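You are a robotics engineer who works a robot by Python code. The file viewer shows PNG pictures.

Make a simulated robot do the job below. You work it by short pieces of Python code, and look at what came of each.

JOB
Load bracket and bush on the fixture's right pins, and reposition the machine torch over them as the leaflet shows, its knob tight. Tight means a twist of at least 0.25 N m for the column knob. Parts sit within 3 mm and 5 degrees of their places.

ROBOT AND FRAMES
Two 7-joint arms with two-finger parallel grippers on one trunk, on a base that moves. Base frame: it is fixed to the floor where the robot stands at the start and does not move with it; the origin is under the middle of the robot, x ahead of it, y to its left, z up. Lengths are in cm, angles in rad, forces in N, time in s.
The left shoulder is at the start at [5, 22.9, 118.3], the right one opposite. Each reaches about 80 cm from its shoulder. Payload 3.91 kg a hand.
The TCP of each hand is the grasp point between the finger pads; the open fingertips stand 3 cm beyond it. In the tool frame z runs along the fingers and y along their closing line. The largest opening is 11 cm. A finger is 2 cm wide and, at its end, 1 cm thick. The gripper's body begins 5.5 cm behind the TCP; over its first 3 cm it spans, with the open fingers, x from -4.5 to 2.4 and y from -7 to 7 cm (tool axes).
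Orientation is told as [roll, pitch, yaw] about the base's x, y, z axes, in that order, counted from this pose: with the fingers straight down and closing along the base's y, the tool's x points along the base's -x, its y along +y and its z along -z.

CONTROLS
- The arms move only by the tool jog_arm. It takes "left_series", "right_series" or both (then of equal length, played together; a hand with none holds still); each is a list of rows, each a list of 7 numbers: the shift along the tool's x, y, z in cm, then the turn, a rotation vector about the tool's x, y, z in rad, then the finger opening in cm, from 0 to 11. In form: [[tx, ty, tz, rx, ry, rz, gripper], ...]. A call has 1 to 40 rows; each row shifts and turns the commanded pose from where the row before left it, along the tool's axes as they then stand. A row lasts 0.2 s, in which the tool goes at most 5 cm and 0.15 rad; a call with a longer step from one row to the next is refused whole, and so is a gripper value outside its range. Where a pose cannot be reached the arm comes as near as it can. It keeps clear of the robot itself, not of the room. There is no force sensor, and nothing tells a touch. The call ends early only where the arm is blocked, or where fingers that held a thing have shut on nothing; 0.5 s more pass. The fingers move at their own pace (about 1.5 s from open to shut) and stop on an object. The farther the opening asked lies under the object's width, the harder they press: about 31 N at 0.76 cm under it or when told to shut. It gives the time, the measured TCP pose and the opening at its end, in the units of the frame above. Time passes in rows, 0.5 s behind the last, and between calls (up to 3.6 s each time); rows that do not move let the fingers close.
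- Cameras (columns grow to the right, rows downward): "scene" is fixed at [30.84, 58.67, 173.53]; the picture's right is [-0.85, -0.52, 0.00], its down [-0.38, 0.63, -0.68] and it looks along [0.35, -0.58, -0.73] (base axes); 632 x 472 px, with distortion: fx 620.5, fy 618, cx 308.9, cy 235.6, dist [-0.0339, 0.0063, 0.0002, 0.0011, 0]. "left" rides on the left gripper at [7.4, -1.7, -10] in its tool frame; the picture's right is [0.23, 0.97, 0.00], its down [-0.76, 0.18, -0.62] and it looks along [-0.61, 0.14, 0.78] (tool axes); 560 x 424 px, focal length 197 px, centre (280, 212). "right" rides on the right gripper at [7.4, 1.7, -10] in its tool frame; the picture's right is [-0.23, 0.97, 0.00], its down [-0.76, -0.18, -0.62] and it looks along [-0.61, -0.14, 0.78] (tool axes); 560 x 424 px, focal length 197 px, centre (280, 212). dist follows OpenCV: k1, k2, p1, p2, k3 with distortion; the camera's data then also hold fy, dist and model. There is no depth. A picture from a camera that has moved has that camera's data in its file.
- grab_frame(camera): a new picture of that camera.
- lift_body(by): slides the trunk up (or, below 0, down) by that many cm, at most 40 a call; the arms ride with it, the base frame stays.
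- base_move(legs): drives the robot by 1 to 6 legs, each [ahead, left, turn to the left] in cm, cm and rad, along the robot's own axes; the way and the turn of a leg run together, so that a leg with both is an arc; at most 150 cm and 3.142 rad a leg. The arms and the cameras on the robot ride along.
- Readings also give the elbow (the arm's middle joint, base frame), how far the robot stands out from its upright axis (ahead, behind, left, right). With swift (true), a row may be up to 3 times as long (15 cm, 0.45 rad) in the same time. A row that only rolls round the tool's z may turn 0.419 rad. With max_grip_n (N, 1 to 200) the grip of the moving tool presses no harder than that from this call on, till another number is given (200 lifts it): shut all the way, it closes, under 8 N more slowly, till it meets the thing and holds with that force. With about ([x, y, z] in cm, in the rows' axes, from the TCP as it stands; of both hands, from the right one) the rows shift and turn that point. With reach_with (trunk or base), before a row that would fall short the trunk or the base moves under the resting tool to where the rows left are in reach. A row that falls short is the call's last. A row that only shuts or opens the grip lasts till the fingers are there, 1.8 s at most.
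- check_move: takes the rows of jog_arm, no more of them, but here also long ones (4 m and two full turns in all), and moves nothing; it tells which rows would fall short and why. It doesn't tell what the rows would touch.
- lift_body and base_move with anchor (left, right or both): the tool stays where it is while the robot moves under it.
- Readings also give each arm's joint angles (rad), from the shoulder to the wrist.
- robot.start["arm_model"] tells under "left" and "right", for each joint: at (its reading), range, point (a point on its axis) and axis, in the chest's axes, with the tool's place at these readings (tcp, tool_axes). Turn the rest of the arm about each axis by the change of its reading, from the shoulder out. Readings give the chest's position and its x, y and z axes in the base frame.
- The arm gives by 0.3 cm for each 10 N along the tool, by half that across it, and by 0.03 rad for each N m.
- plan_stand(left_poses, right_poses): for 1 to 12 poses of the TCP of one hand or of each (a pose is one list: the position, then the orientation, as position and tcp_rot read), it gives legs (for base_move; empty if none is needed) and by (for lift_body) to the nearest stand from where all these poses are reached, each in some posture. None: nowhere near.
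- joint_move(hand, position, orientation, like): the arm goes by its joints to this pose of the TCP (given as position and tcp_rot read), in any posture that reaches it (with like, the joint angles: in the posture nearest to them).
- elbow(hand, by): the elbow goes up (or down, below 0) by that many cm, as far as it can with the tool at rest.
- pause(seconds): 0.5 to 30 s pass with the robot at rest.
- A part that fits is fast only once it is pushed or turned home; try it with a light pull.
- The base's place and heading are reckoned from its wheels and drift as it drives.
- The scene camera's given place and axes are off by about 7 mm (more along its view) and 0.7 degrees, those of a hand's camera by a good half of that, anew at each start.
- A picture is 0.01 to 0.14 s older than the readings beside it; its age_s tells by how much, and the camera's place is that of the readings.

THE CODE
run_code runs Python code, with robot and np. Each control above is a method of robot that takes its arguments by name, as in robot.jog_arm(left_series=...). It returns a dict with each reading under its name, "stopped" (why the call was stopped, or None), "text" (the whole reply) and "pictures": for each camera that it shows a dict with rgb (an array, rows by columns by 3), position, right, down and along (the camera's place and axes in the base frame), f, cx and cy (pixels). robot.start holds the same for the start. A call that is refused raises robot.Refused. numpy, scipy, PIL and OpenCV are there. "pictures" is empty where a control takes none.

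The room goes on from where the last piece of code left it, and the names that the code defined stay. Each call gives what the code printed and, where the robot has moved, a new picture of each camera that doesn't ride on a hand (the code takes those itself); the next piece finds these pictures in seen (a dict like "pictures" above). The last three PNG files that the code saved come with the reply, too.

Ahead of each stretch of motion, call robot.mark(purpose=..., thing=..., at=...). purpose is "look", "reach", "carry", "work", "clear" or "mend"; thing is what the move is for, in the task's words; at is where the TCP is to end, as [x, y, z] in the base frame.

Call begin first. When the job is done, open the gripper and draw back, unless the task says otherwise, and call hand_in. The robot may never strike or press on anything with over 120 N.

Request:
begin()

```text
The code runs in /workdir/runs/start0.
time: 0.0
left_position: [25.12, 14.2, 121.26]
left_tcp_rot: [0.001, 0.0, -0.001]
left_grip_width: 11.02
left_joint angles: [1.976, 0.717, -1.107, 2.208, 2.295, -1.918, 1.7]
left_elbow: [27.11, 42.01, 128.95]
right_position: [34.7, -6.79, 129.5]
right_tcp_rot: [0.001, -0.001, 0.002]
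right_grip_width: 11.02
right_joint angles: [2.142, 0.396, -1.272, 1.611, -0.963, 2.011, -1.703]
right_elbow: [29.55, -33.19, 134.73]
trunk travel left (down, up): [-40.3, 10.0]
robot x, y, heading: [0.03, -0.08, -0.002]
stands out: [39.0, 29.5, 48.8, 39.7]
chest position: [-0.08, 0.15, 118.32]
chest axes: [[1.0, 0.0, 0.0], [0.0, 1.0, 0.0], [0.0, 0.0, 1.0]]
at 0 s; pictures: scene
```

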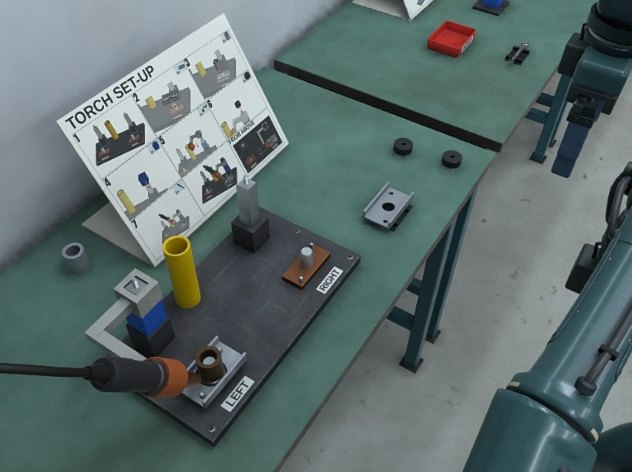

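```python
from PIL import Image
import cv2
print(robot.start.keys())
print({k:v for k,v in robot.start.items() if k not in('pictures','text')})
P={}
for c in ['scene','left','right']:
    r=robot.grab_frame(camera=c)
    p=r['pictures'][c];P[c]=p
    print({k:v for k,v in p.items() if k!='rgb'})
    im=Image.fromarray(p['rgb'])
    im.resize((im.width*2,im.height*2),Image.LANCZOS).save(f'{c}0.png')
```

```text
dict_keys(['stopped', 'text', 'time', 'left_position', 'left_tcp_rot', 'left_grip_width', 'left_joint angles', 'left_elbow', 'right_position', 'right_tcp_rot', 'right_grip_width', 'right_joint angles', 'right_elbow', 'trunk travel left (down, up)', 'robot x, y, heading', 'stands out', 'chest position', 'chest axes', 'pictures', 'arm_model'])
{'stopped': None, 'time': 0.0, 'left_position': [25.12, 14.2, 121.26], 'left_tcp_rot': [0.001, 0.0, -0.001], 'left_grip_width': 11.02, 'left_joint angles': [1.976, 0.717, -1.107, 2.208, 2.295, -1.918, 1.7], 'left_elbow': [27.11, 42.01, 128.95], 'right_position': [34.7, -6.79, 129.5], 'right_tcp_rot': [0.001, -0.001, 0.002], 'right_grip_width': 11.02, 'right_joint angles': [2.142, 0.396, -1.272, 1.611, -0.963, 2.011, -1.703], 'right_elbow': [29.55, -33.19, 134.73], 'trunk travel left (down, up)': [-40.3, 10.0], 'robot x, y, heading': [0.03, -0.08, -0.002], 'stands out': [39.0, 29.5, 48.8, 39.7], 'chest position': [-0.08, 0.15, 118.32], 'chest axes': [[1.0, 0.0, 0.0], [0.0, 1.0, 0.0], [0.0, 0.0, 1.0]], 'arm_model': {'left': {'at': [1.97659, 0.71733, -1.10584, 2.20854, 2.29424, -1.91724, 1.70013], 'range': [[-1.15192, 2.96706], [-0.40143, 2.56563], [-2.56563, 2.56563], [0.03491, 2.51327], [-2.86234, 2.86234], [-2.00713, 2.00713], [-3.00197, 3.00197]], 'point': [[5.0, 16.46, 0.0], [5.0, 22.9, 0.0], [11.44, 29.01, 2.77], [27.19, 41.93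, 10.51], [27.58, 33.23, 15.02], [25.11, 14.21, 21.96], [25.11, 14.2, 16.46]], 'axis': [[0.0, -1.0, 0.0], [-0.3947, 0.0, 0.9188], [-0.6924, -0.6573, -0.2975], [0.6237, -0.338, -0.7049], [0.1208, 0.9325, -0.3402], [-0.9917, 0.1285, 0.0001], [0.0002, 0.0006, 1.0]], 'slides': [False, False, False, False, False, False, False], 'tcp': [25.11, 14.2, 2.96], 'tool_axes': [[-1.0, -0.0005, 0.0002], [-0.0005, 1.0, -0.0006], [-0.0002, -0.0006, -1.0]]}, 'right': {'at': [2.14134, 0.39532, -1.27182, 1.61076, -0.96412, 2.00992, -1.70309], 'range': [[-1.15192, 2.96706], [-0.40143, 2.56563], [-2.56563, 2.56563], [0.03491, 2.51327], [-2.86234, 2.86234], [-2.00713, 2.00713], [-3.00197, 3.00197]], 'point': [[5.0, -16.46, 0.0], [5.0, -22.9, 0.0], [12.22, -26.48, 4.64], [29.38, -33.08, 16.35], [32.09, -25.17, 21.47], [34.52, -6.88, 30.17], [34.53, -6.87, 24.67]], 'axis': [[0.0, -1.0, 0.0], [0.5402, 0.0, -0.8416], [0.7766, -0.3852, 0.4985], [-0.6117, -0.2719, 0.7429], [0.1194, 0.8966, 0.4265], [-0.9912, 0.1322, -0.0002], [0.0004, 0.0013, -1.0]], 'slides': [False, False, False, False, False, False, False], 'tcp': [34.53, -6.85, 11.17], 'tool_axes': [[-1.0, 0.0002, -0.0004], [0.0002, 1.0, 0.0013], [0.0004, 0.0013, -1.0]]}}}
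{'position': array([ 30.84,  58.67, 173.53]), 'right': array([-0.8539, -0.5204,  0.    ]), 'down': array([-0.3818,  0.6265, -0.6795]), 'along': array([ 0.3536, -0.5802, -0.7337]), 'f': 620.5, 'cx': 308.9, 'cy': 235.6, 'fy': 618.0, 'dist': array([-0.0339,  0.0063,  0.0002,  0.0011,  0.    ]), 'model': 'radial', 'age_s': 0.045}
{'position': array([ 17.65,  12.52, 131.26]), 'right': array([-2.268e-01,  9.739e-01,  2.000e-04]), 'down': array([0.7622, 0.1772, 0.6226]), 'along': array([ 0.6063,  0.1414, -0.7826]), 'f': 196.9, 'cx': 280.0, 'cy': 212.0, 'age_s': 0.027}
{'position': array([ 27.31,  -5.17, 139.5 ]), 'right': array([2.281e-01, 9.736e-01, 7.000e-04]), 'down': array([ 0.7617, -0.1789,  0.6228]), 'along': array([ 0.6065, -0.1414, -0.7824]), 'f': 196.9, 'cx': 280.0, 'cy': 212.0, 'age_s': 0.018}
at 0 s; pictures: scene0.png, left0.png, right0.png
```

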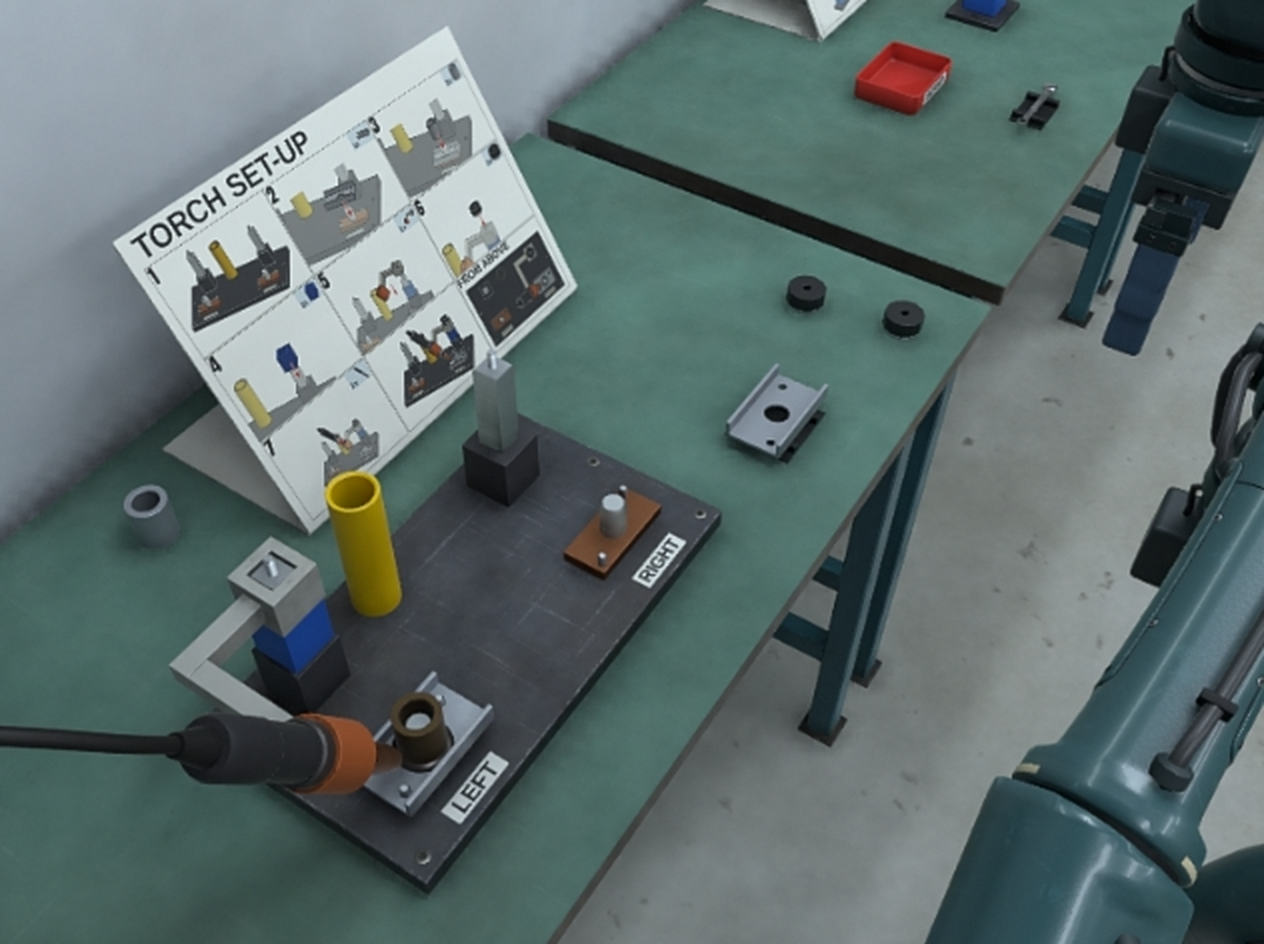

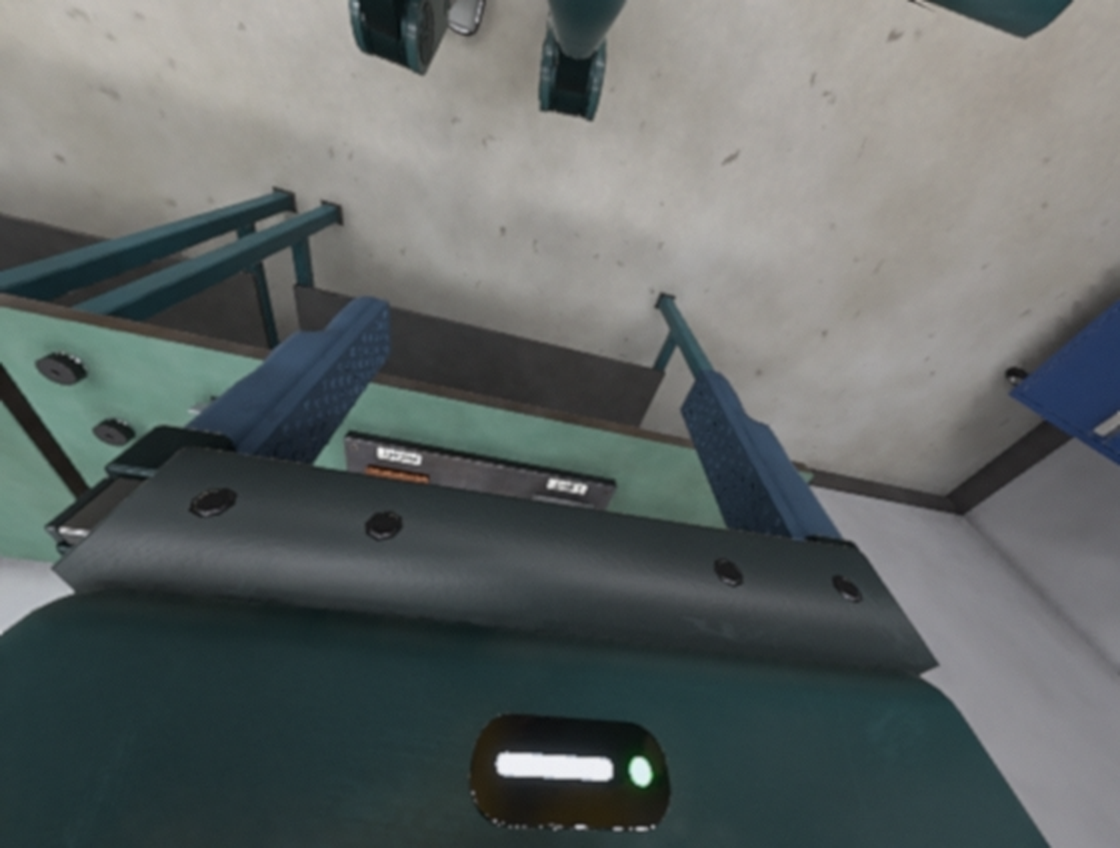

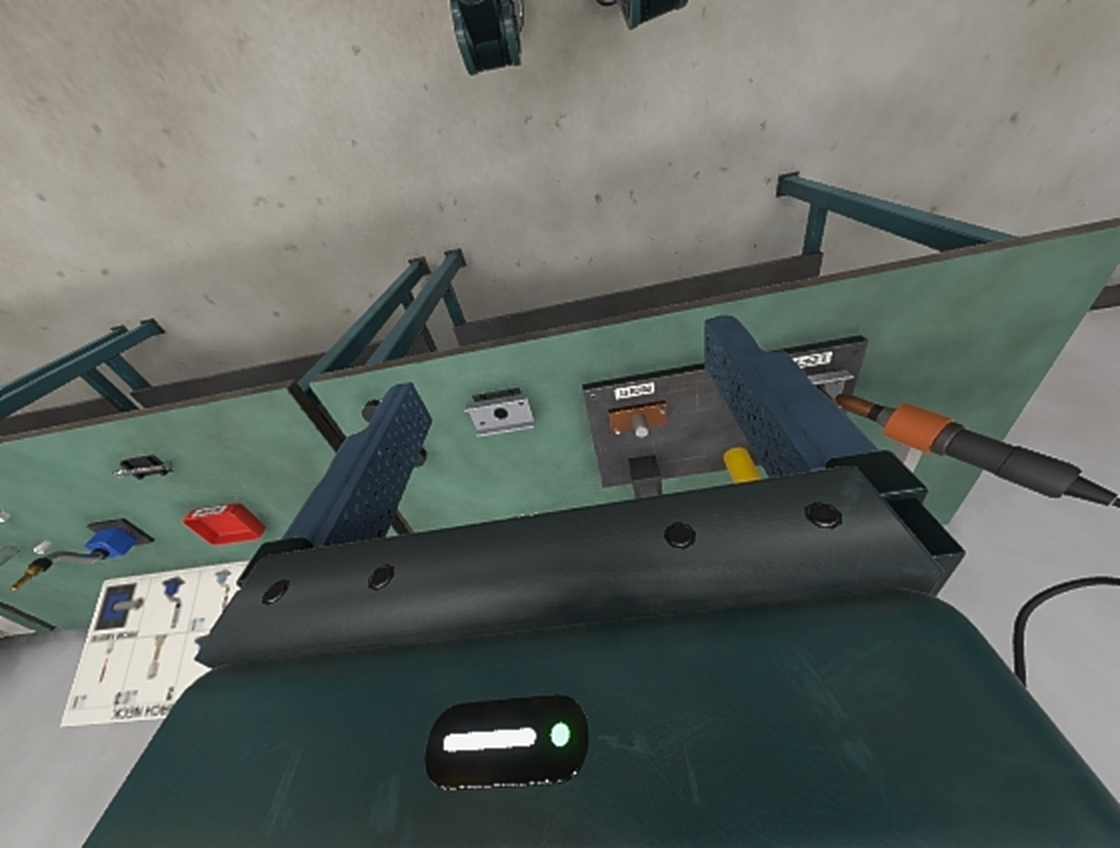

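```python
def avg(cam,n=8):
    ps=[robot.grab_frame(camera=cam)['pictures'][cam] for i in range(n)]
    p=dict(ps[-1]); p['rgb']=np.mean([q['rgb'].astype(np.float32) for q in ps],0).round().astype(np.uint8)
    return p
S0=avg('scene',12)
print(np.abs(S0['rgb'].astype(int)-P['scene']['rgb']).mean())
src=np.float32([[114,243],[447,27],[578,286],[311,531]])/2
W,H=1300,1050
M=cv2.getPerspectiveTransform(src,np.float32([[0,0],[W,0],[W,H],[0,H]]))
o=cv2.warpPerspective(S0['rgb'],M,(W,H),flags=cv2.INTER_LANCZOS4)
Image.fromarray(o).save('leaf.png')
def crop(p,box,s,name,grid=False):
    im=Image.fromarray(p['rgb']).crop(box);im=im.resize((im.width*s,im.height*s),Image.BICUBIC)
    if name: im.save(name)
    return im
crop(S0,(0,220,280,460),5,'a.png');crop(S0,(210,120,480,310),5,'b.png')
print(robot.grab_frame(camera='scene')['text'])
```

```text
0.5921252592433669
taken
at 0 s; pictures: leaf.png, a.png, b.png
```

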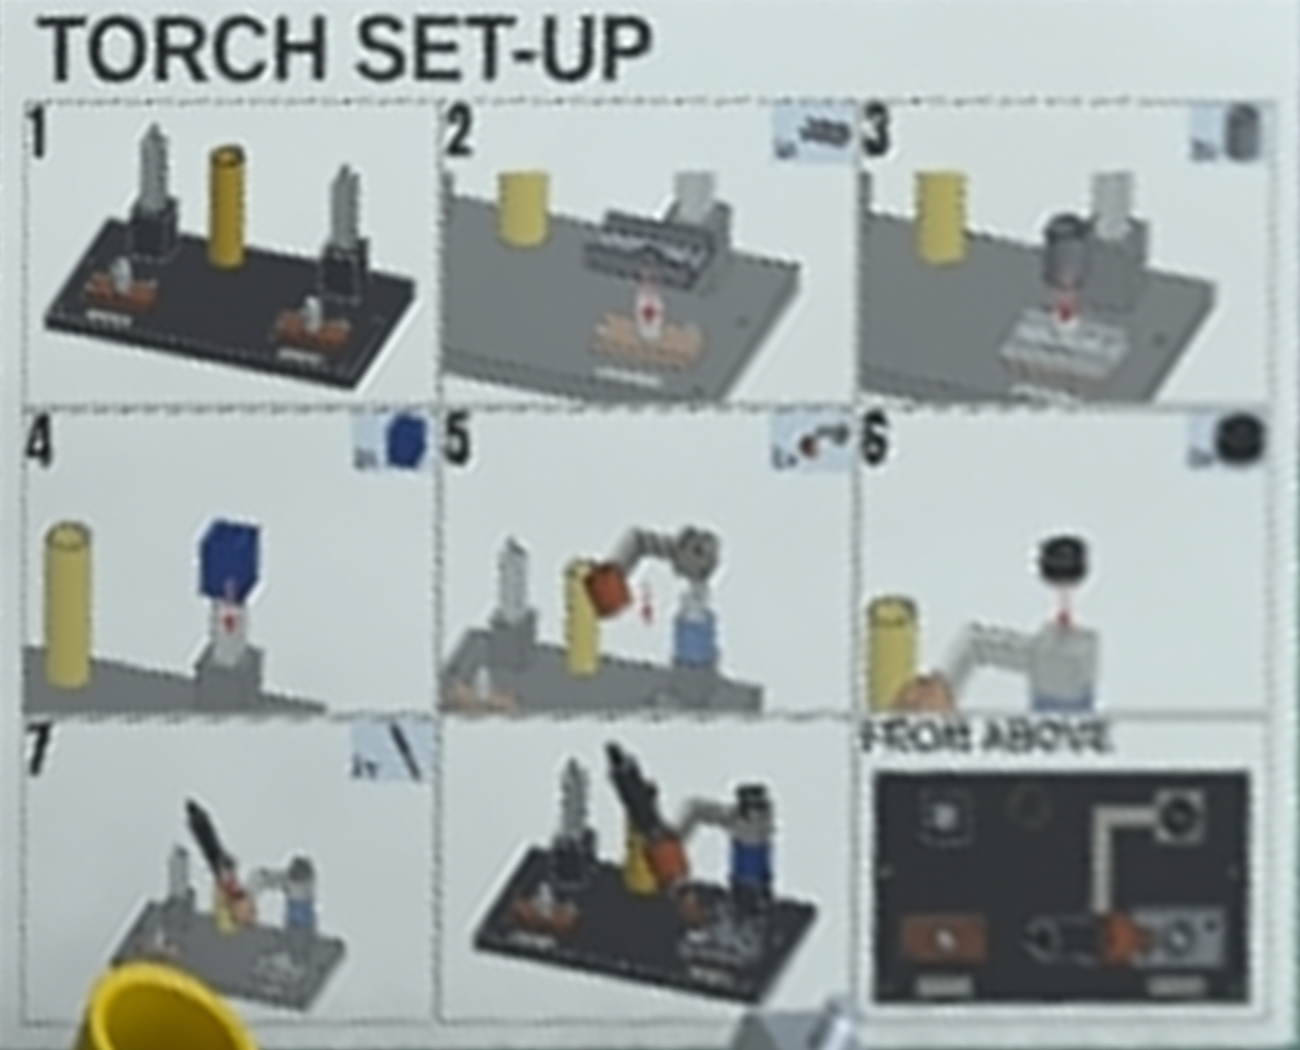

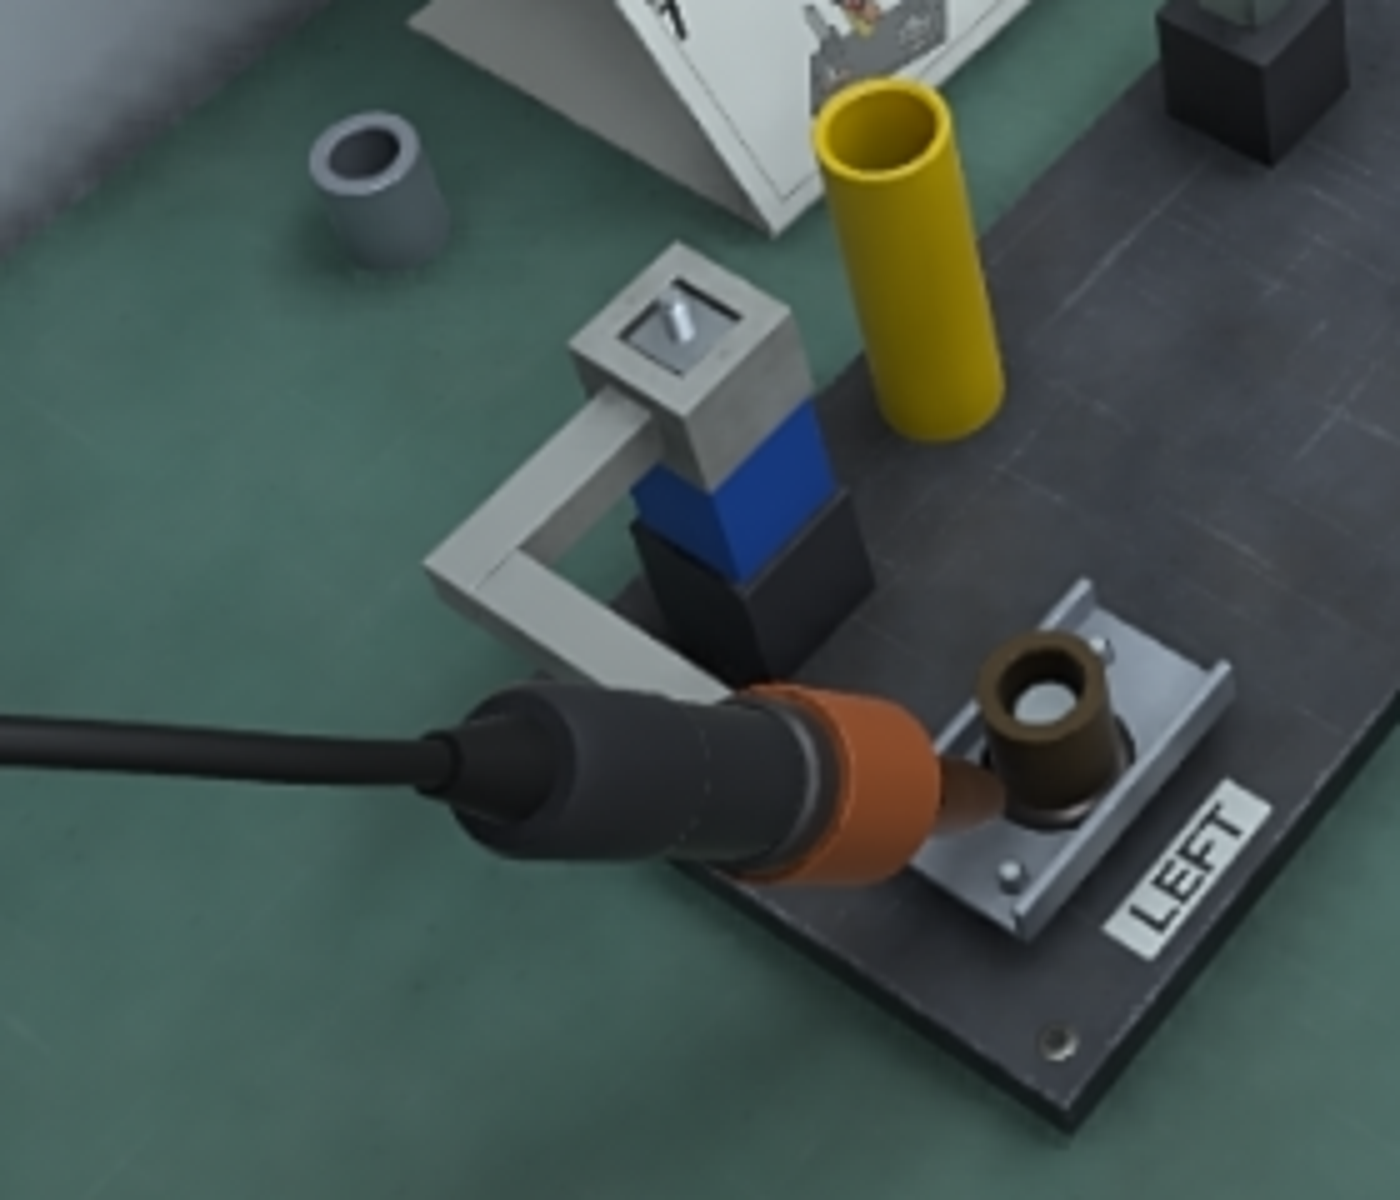

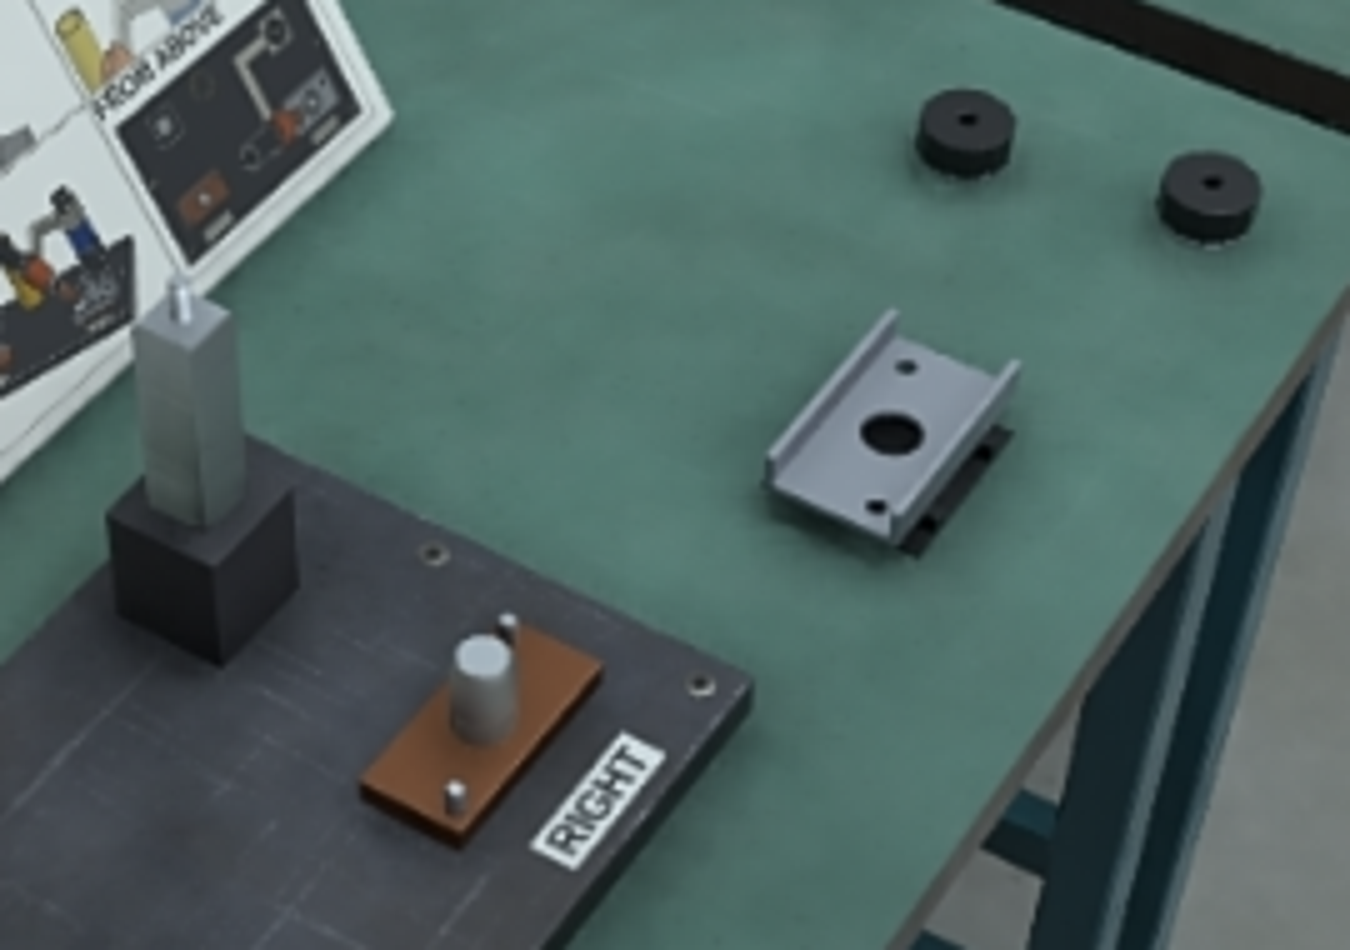

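```python
from PIL import ImageDraw
from scipy.spatial.transform import Rotation as Rot
from scipy.optimize import least_squares
np.set_printoptions(precision=3,suppress=True,linewidth=150)
R0=avg('right',10);L0=avg('left',10)
def zoom(p,box,s,name=None,gam=1.0,pts=None,lines=None,tick=10):
    a=p['rgb']
    if gam!=1: a=(255*(a/255.)**gam).astype(np.uint8)
    im=Image.fromarray(a).crop(box);im=im.resize((im.width*s,im.height*s),Image.BICUBIC)
    d=ImageDraw.Draw(im)
    for x in range((box[0]//tick+1)*tick,box[2],tick):
        X=(x-box[0])*s; d.line([(X,0),(X,6)],fill=(255,255,0)); d.text((X+2,6),str(x),fill=(255,255,0))
    for y in range((box[1]//tick+1)*tick,box[3],tick):
        Y=(y-box[1])*s; d.line([(0,Y),(6,Y)],fill=(255,255,0)); d.text((8,Y-5),str(y),fill=(255,255,0))
    if pts is not None:
        for u,v in pts:
            X=(u-box[0])*s;Y=(v-box[1])*s; d.line([(X-4,Y),(X+4,Y)],fill=(255,0,0));d.line([(X,Y-4),(X,Y+4)],fill=(255,0,0))
    if lines is not None:
        for l in lines:
            d.line([((u-box[0])*s,(v-box[1])*s) for u,v in l],fill=(255,0,255))
    if name: im.save(name)
    return im
zoom(R0,(220,160,380,260),9,'a.png');zoom(R0,(380,150,560,270),8,'b.png');zoom(L0,(0,160,320,270),5,'c.png')
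```

```text
at 0 s; pictures: a.png, b.png, c.png
```

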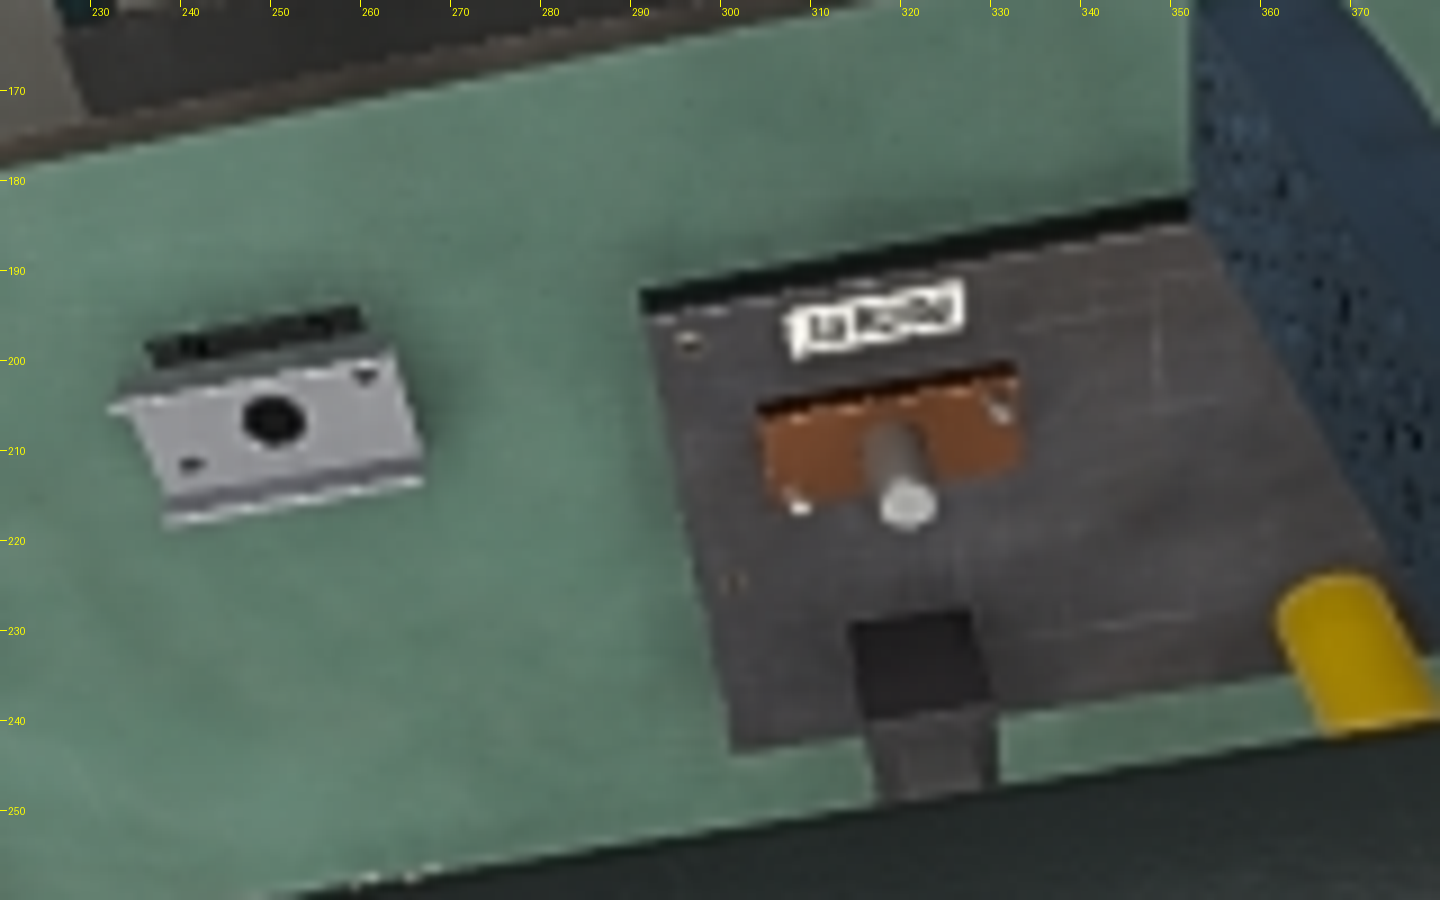

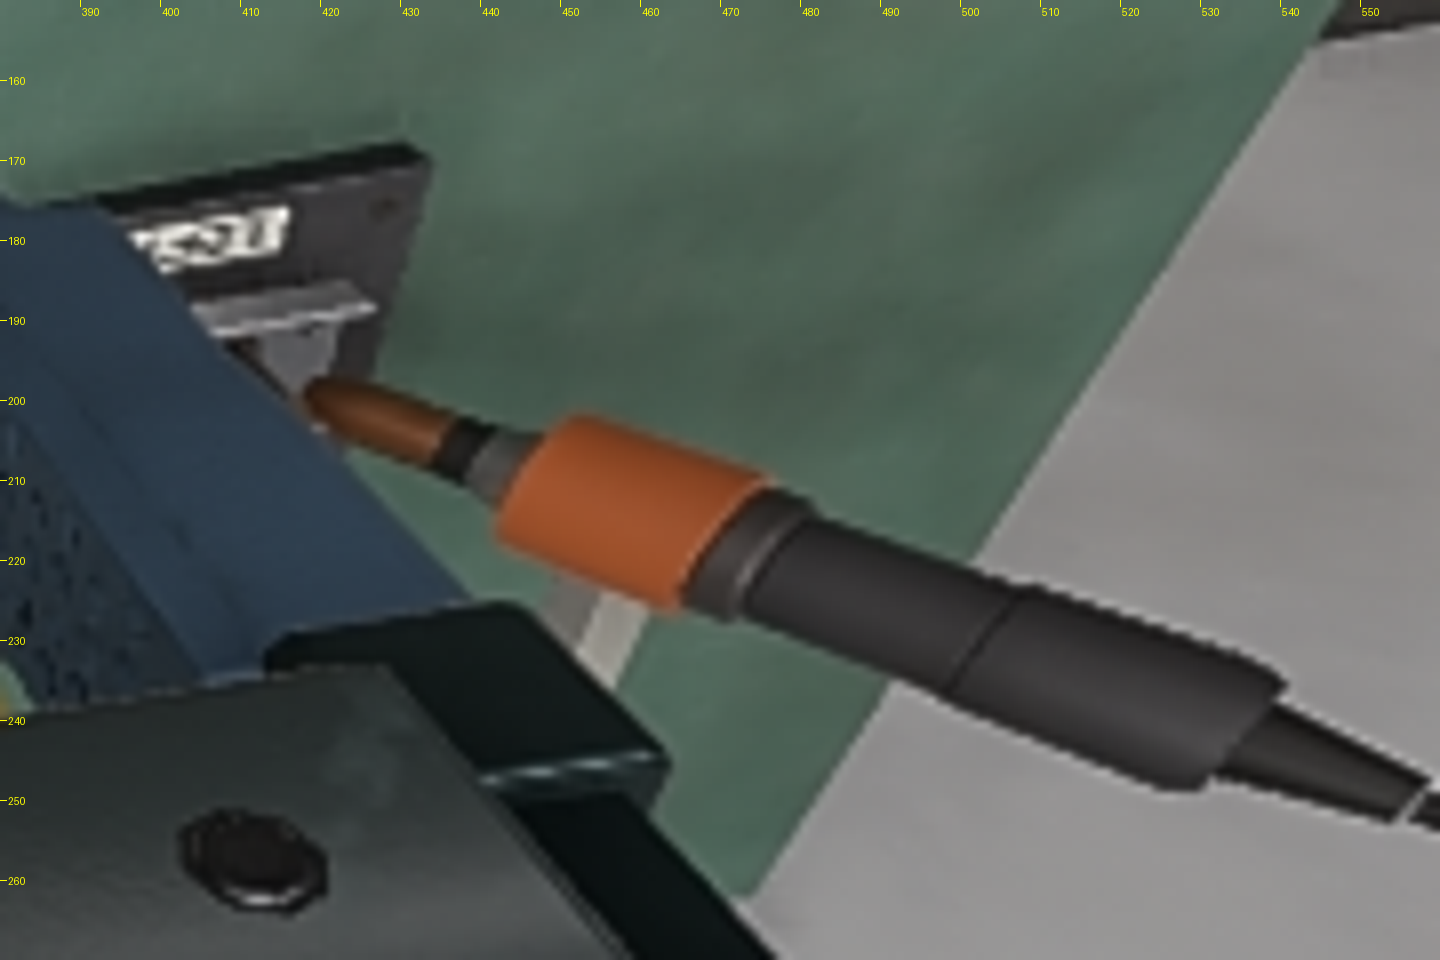

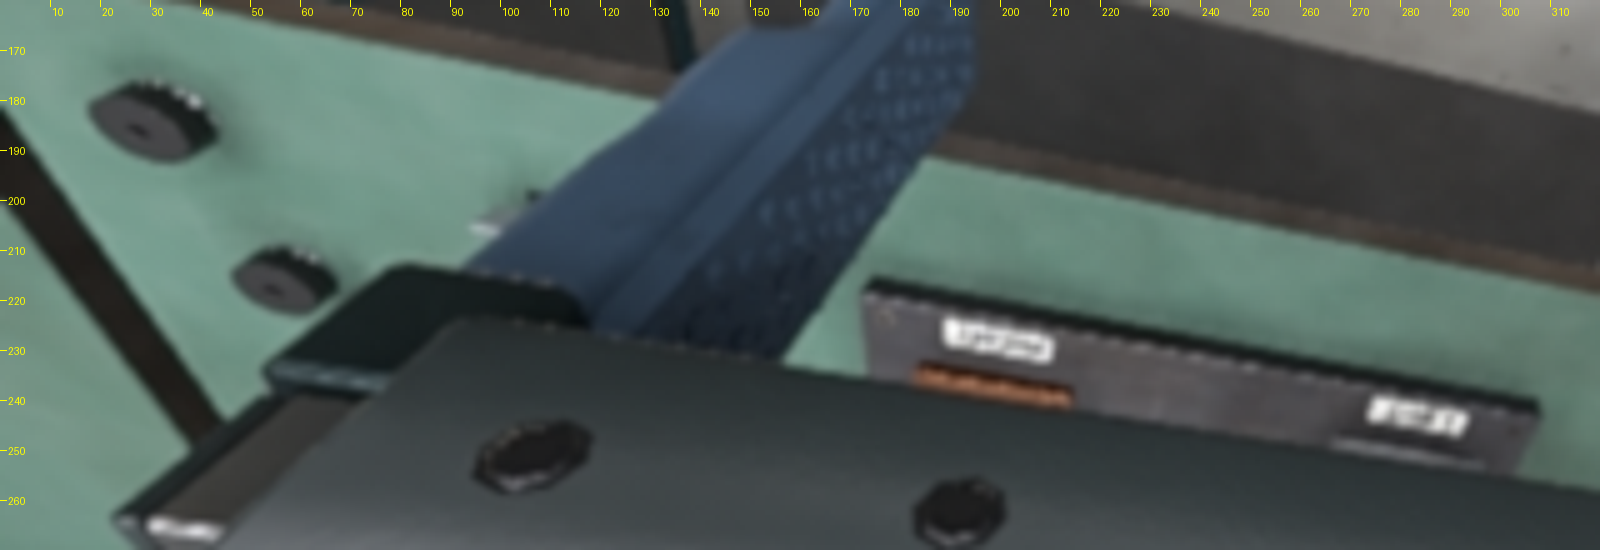

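```python
def camR(p): 
    M=np.array([p['right'],p['down'],p['along']],float).T
    U,_,V=np.linalg.svd(M);return U@V
def ray(p,uv):
    x=(uv[0]-p['cx'])/p['f'];y=(uv[1]-p['cy'])/p.get('fy',p['f'])
    if 'dist' in p:
        x,y=cv2.undistortPoints(np.array([[[x,y]]],float),np.eye(3),np.array(p['dist'],float))[0,0]
    d=camR(p)@np.array([x,y,1.]);return np.array(p['position'],float),d/np.linalg.norm(d)
def proj(p,X):
    X=np.atleast_2d(np.array(X,float));c=(X-p['position'])@camR(p);x=c[:,0]/c[:,2];y=c[:,1]/c[:,2]
    if 'dist' in p:
        k1,k2,p1,p2,k3=p['dist'];r2=x*x+y*y;k=1+k1*r2+k2*r2**2
        x,y=x*k+2*p1*x*y+p2*(r2+2*x*x),y*k+p1*(r2+2*y*y)+2*p2*x*y
    return np.c_[p['cx']+p['f']*x,p['cy']+p.get('fy',p['f'])*y]
def onz(p,uv,z):
    o,d=ray(p,uv);return o+d*(z-o[2])/d[2]
def tri(*obs):
    A=np.zeros((3,3));b=np.zeros(3)
    for p,uv in obs:
        o,d=ray(p,uv);M=np.eye(3)-np.outer(d,d);A+=M;b+=M@o
    X=np.linalg.solve(A,b)
    return X,[np.round(proj(p,X)[0]-uv,1) for p,uv in obs]
sb=lambda X,Y:(210+X/5,120+Y/5); sa=lambda X,Y:(X/5,220+Y/5)
ra=lambda X,Y:(220+X/9,160+Y/9); rb=lambda X,Y:(380+X/8,150+Y/8); lc=lambda X,Y:(X/5,160+Y/5)
O={'FR':[(S0,sb(753,678)),(R0,ra(642,317)),(L0,lc(861,294))],
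'FL':[(S0,sa(1068,1106)),(R0,rb(433,162)),(L0,lc(1541,416))],
'BR':[(S0,sb(243,431)),(R0,ra(731,754))],
'screwFR':[(S0,sb(701,684)),(R0,ra(688,342)),(L0,lc(886,317))],
'screwMR':[(S0,sb(434,553)),(R0,ra(734,581))],
'screwFL':[(S0,sa(1057,1042)),(R0,rb(386,207))],
'pinC':[(S0,sb(483,656)),(R0,ra(908,503))],
'pinA':[(S0,sb(455,789)),(R0,ra(1002,414))],
'pinB':[(S0,sb(508,621)),(R0,ra(799,506))],
'hC':[(S0,sb(892,433)),(R0,ra(273,420))],
'hA':[(S0,sb(877,507)),(R0,ra(365,376))],
'hB':[(S0,sb(906,367)),(R0,ra(191,465))],
'k1':[(S0,sb(1213,182)),(L0,lc(139,130))],
'k2':[(S0,sb(968,119)),(L0,lc(274,290))],
'torchend':[(S0,sa(432,765)),(R0,rb(1413,802))],
}
for k,v in O.items(): print(k,*tri(*v))
```

```text
FR [61.436 -9.652 87.691] [array([-0.1,  0.9]), array([-0.6, -0.6]), array([-0.2,  1.1])]
FL [63.011 32.59  86.925] [array([0.1, 0.9]), array([-0.3, -0.4]), array([-0.2,  0.7])]
BR [ 84.259 -10.179  88.252] [array([0.3, 1. ]), array([-0.1,  0.5])]
screwFR [62.824 -8.294 87.825] [array([0.1, 1. ]), array([-0.6, -0.4]), array([-0.1,  1.1])]
screwMR [74.322 -8.425 88.394] [array([0.3, 0.8]), array([-0.1,  0.5])]
screwFL [64.454 31.183 87.331] [array([-0.1, -0.1]), array([ 0. , -0.1])]
pinC [68.06  -1.736 92.766] [array([0.3, 0.6]), array([-0.1,  0.4])]
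pinA [66.898  2.055 90.255] [array([0.2, 0.3]), array([-0. ,  0.2])]
pinB [69.27  -5.394 90.458] [array([0.2, 0.5]), array([-0.1,  0.3])]
hC [ 62.58  -23.289  88.444] [array([0.1, 0.2]), array([-0. ,  0.1])]
hA [ 61.361 -19.448  88.44 ] [array([-0.1, -0.3]), array([ 0. , -0.2])]
hB [ 63.728 -26.808  88.615] [array([0.1, 0.1]), array([-0. ,  0.1])]
k1 [ 58.029 -44.946  87.523] [array([-0.5,  0.9]), array([-1.3,  0.2])]
k2 [ 68.88  -43.412  87.415] [array([-0.5,  1.1]), array([-1.3,  0.3])]
torchend [ 69.709  41.68  113.589] [array([0.5, 1.1]), array([-0.2,  0.7])]
at 0 s; pictures: none, as the robot has not moved
```

```python
print('bush base',onz(S0,sa(395,225),86.2))
print('leaf corner',onz(S0,sa(775,236),86.2), onz(S0,(578/2,286/2),86.5), onz(S0,sa(410,20),86.2))
print('table edge',onz(S0,(550/2,943/2),85.8),onz(S0,(988/2,306/2),86.2))
print('wheel',onz(R0,(245,33),3),onz(L0,(285,57),3),onz(L0,(197,32),3))
print('legs',onz(R0,(227,127),0),onz(R0,(394,88),0))
zoom(S0,(40,220,220,370),8,'a.png',gam=.7);zoom(S0,(70,320,260,450),8,'b.png',gam=.7);zoom(S0,(350,125,480,240),10,'c.png',gam=.6)
```

```text
bush base [105.34   18.056  86.2  ]
leaf corner [92.937 11.097 86.2  ] [ 91.219 -31.899  86.5  ] [112.6    10.129  86.2  ]
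table edge [53.267 31.208 85.8  ] [ 51.146 -52.752  86.2  ]
wheel [ 14.509 -20.544   3.   ] [17.705 15.196  3.   ] [ 18.135 -28.396   3.   ]
legs [ 56.007 -48.463   0.   ] [58.065 58.382  0.   ]
at 0 s; pictures: a.png, b.png, c.png
```

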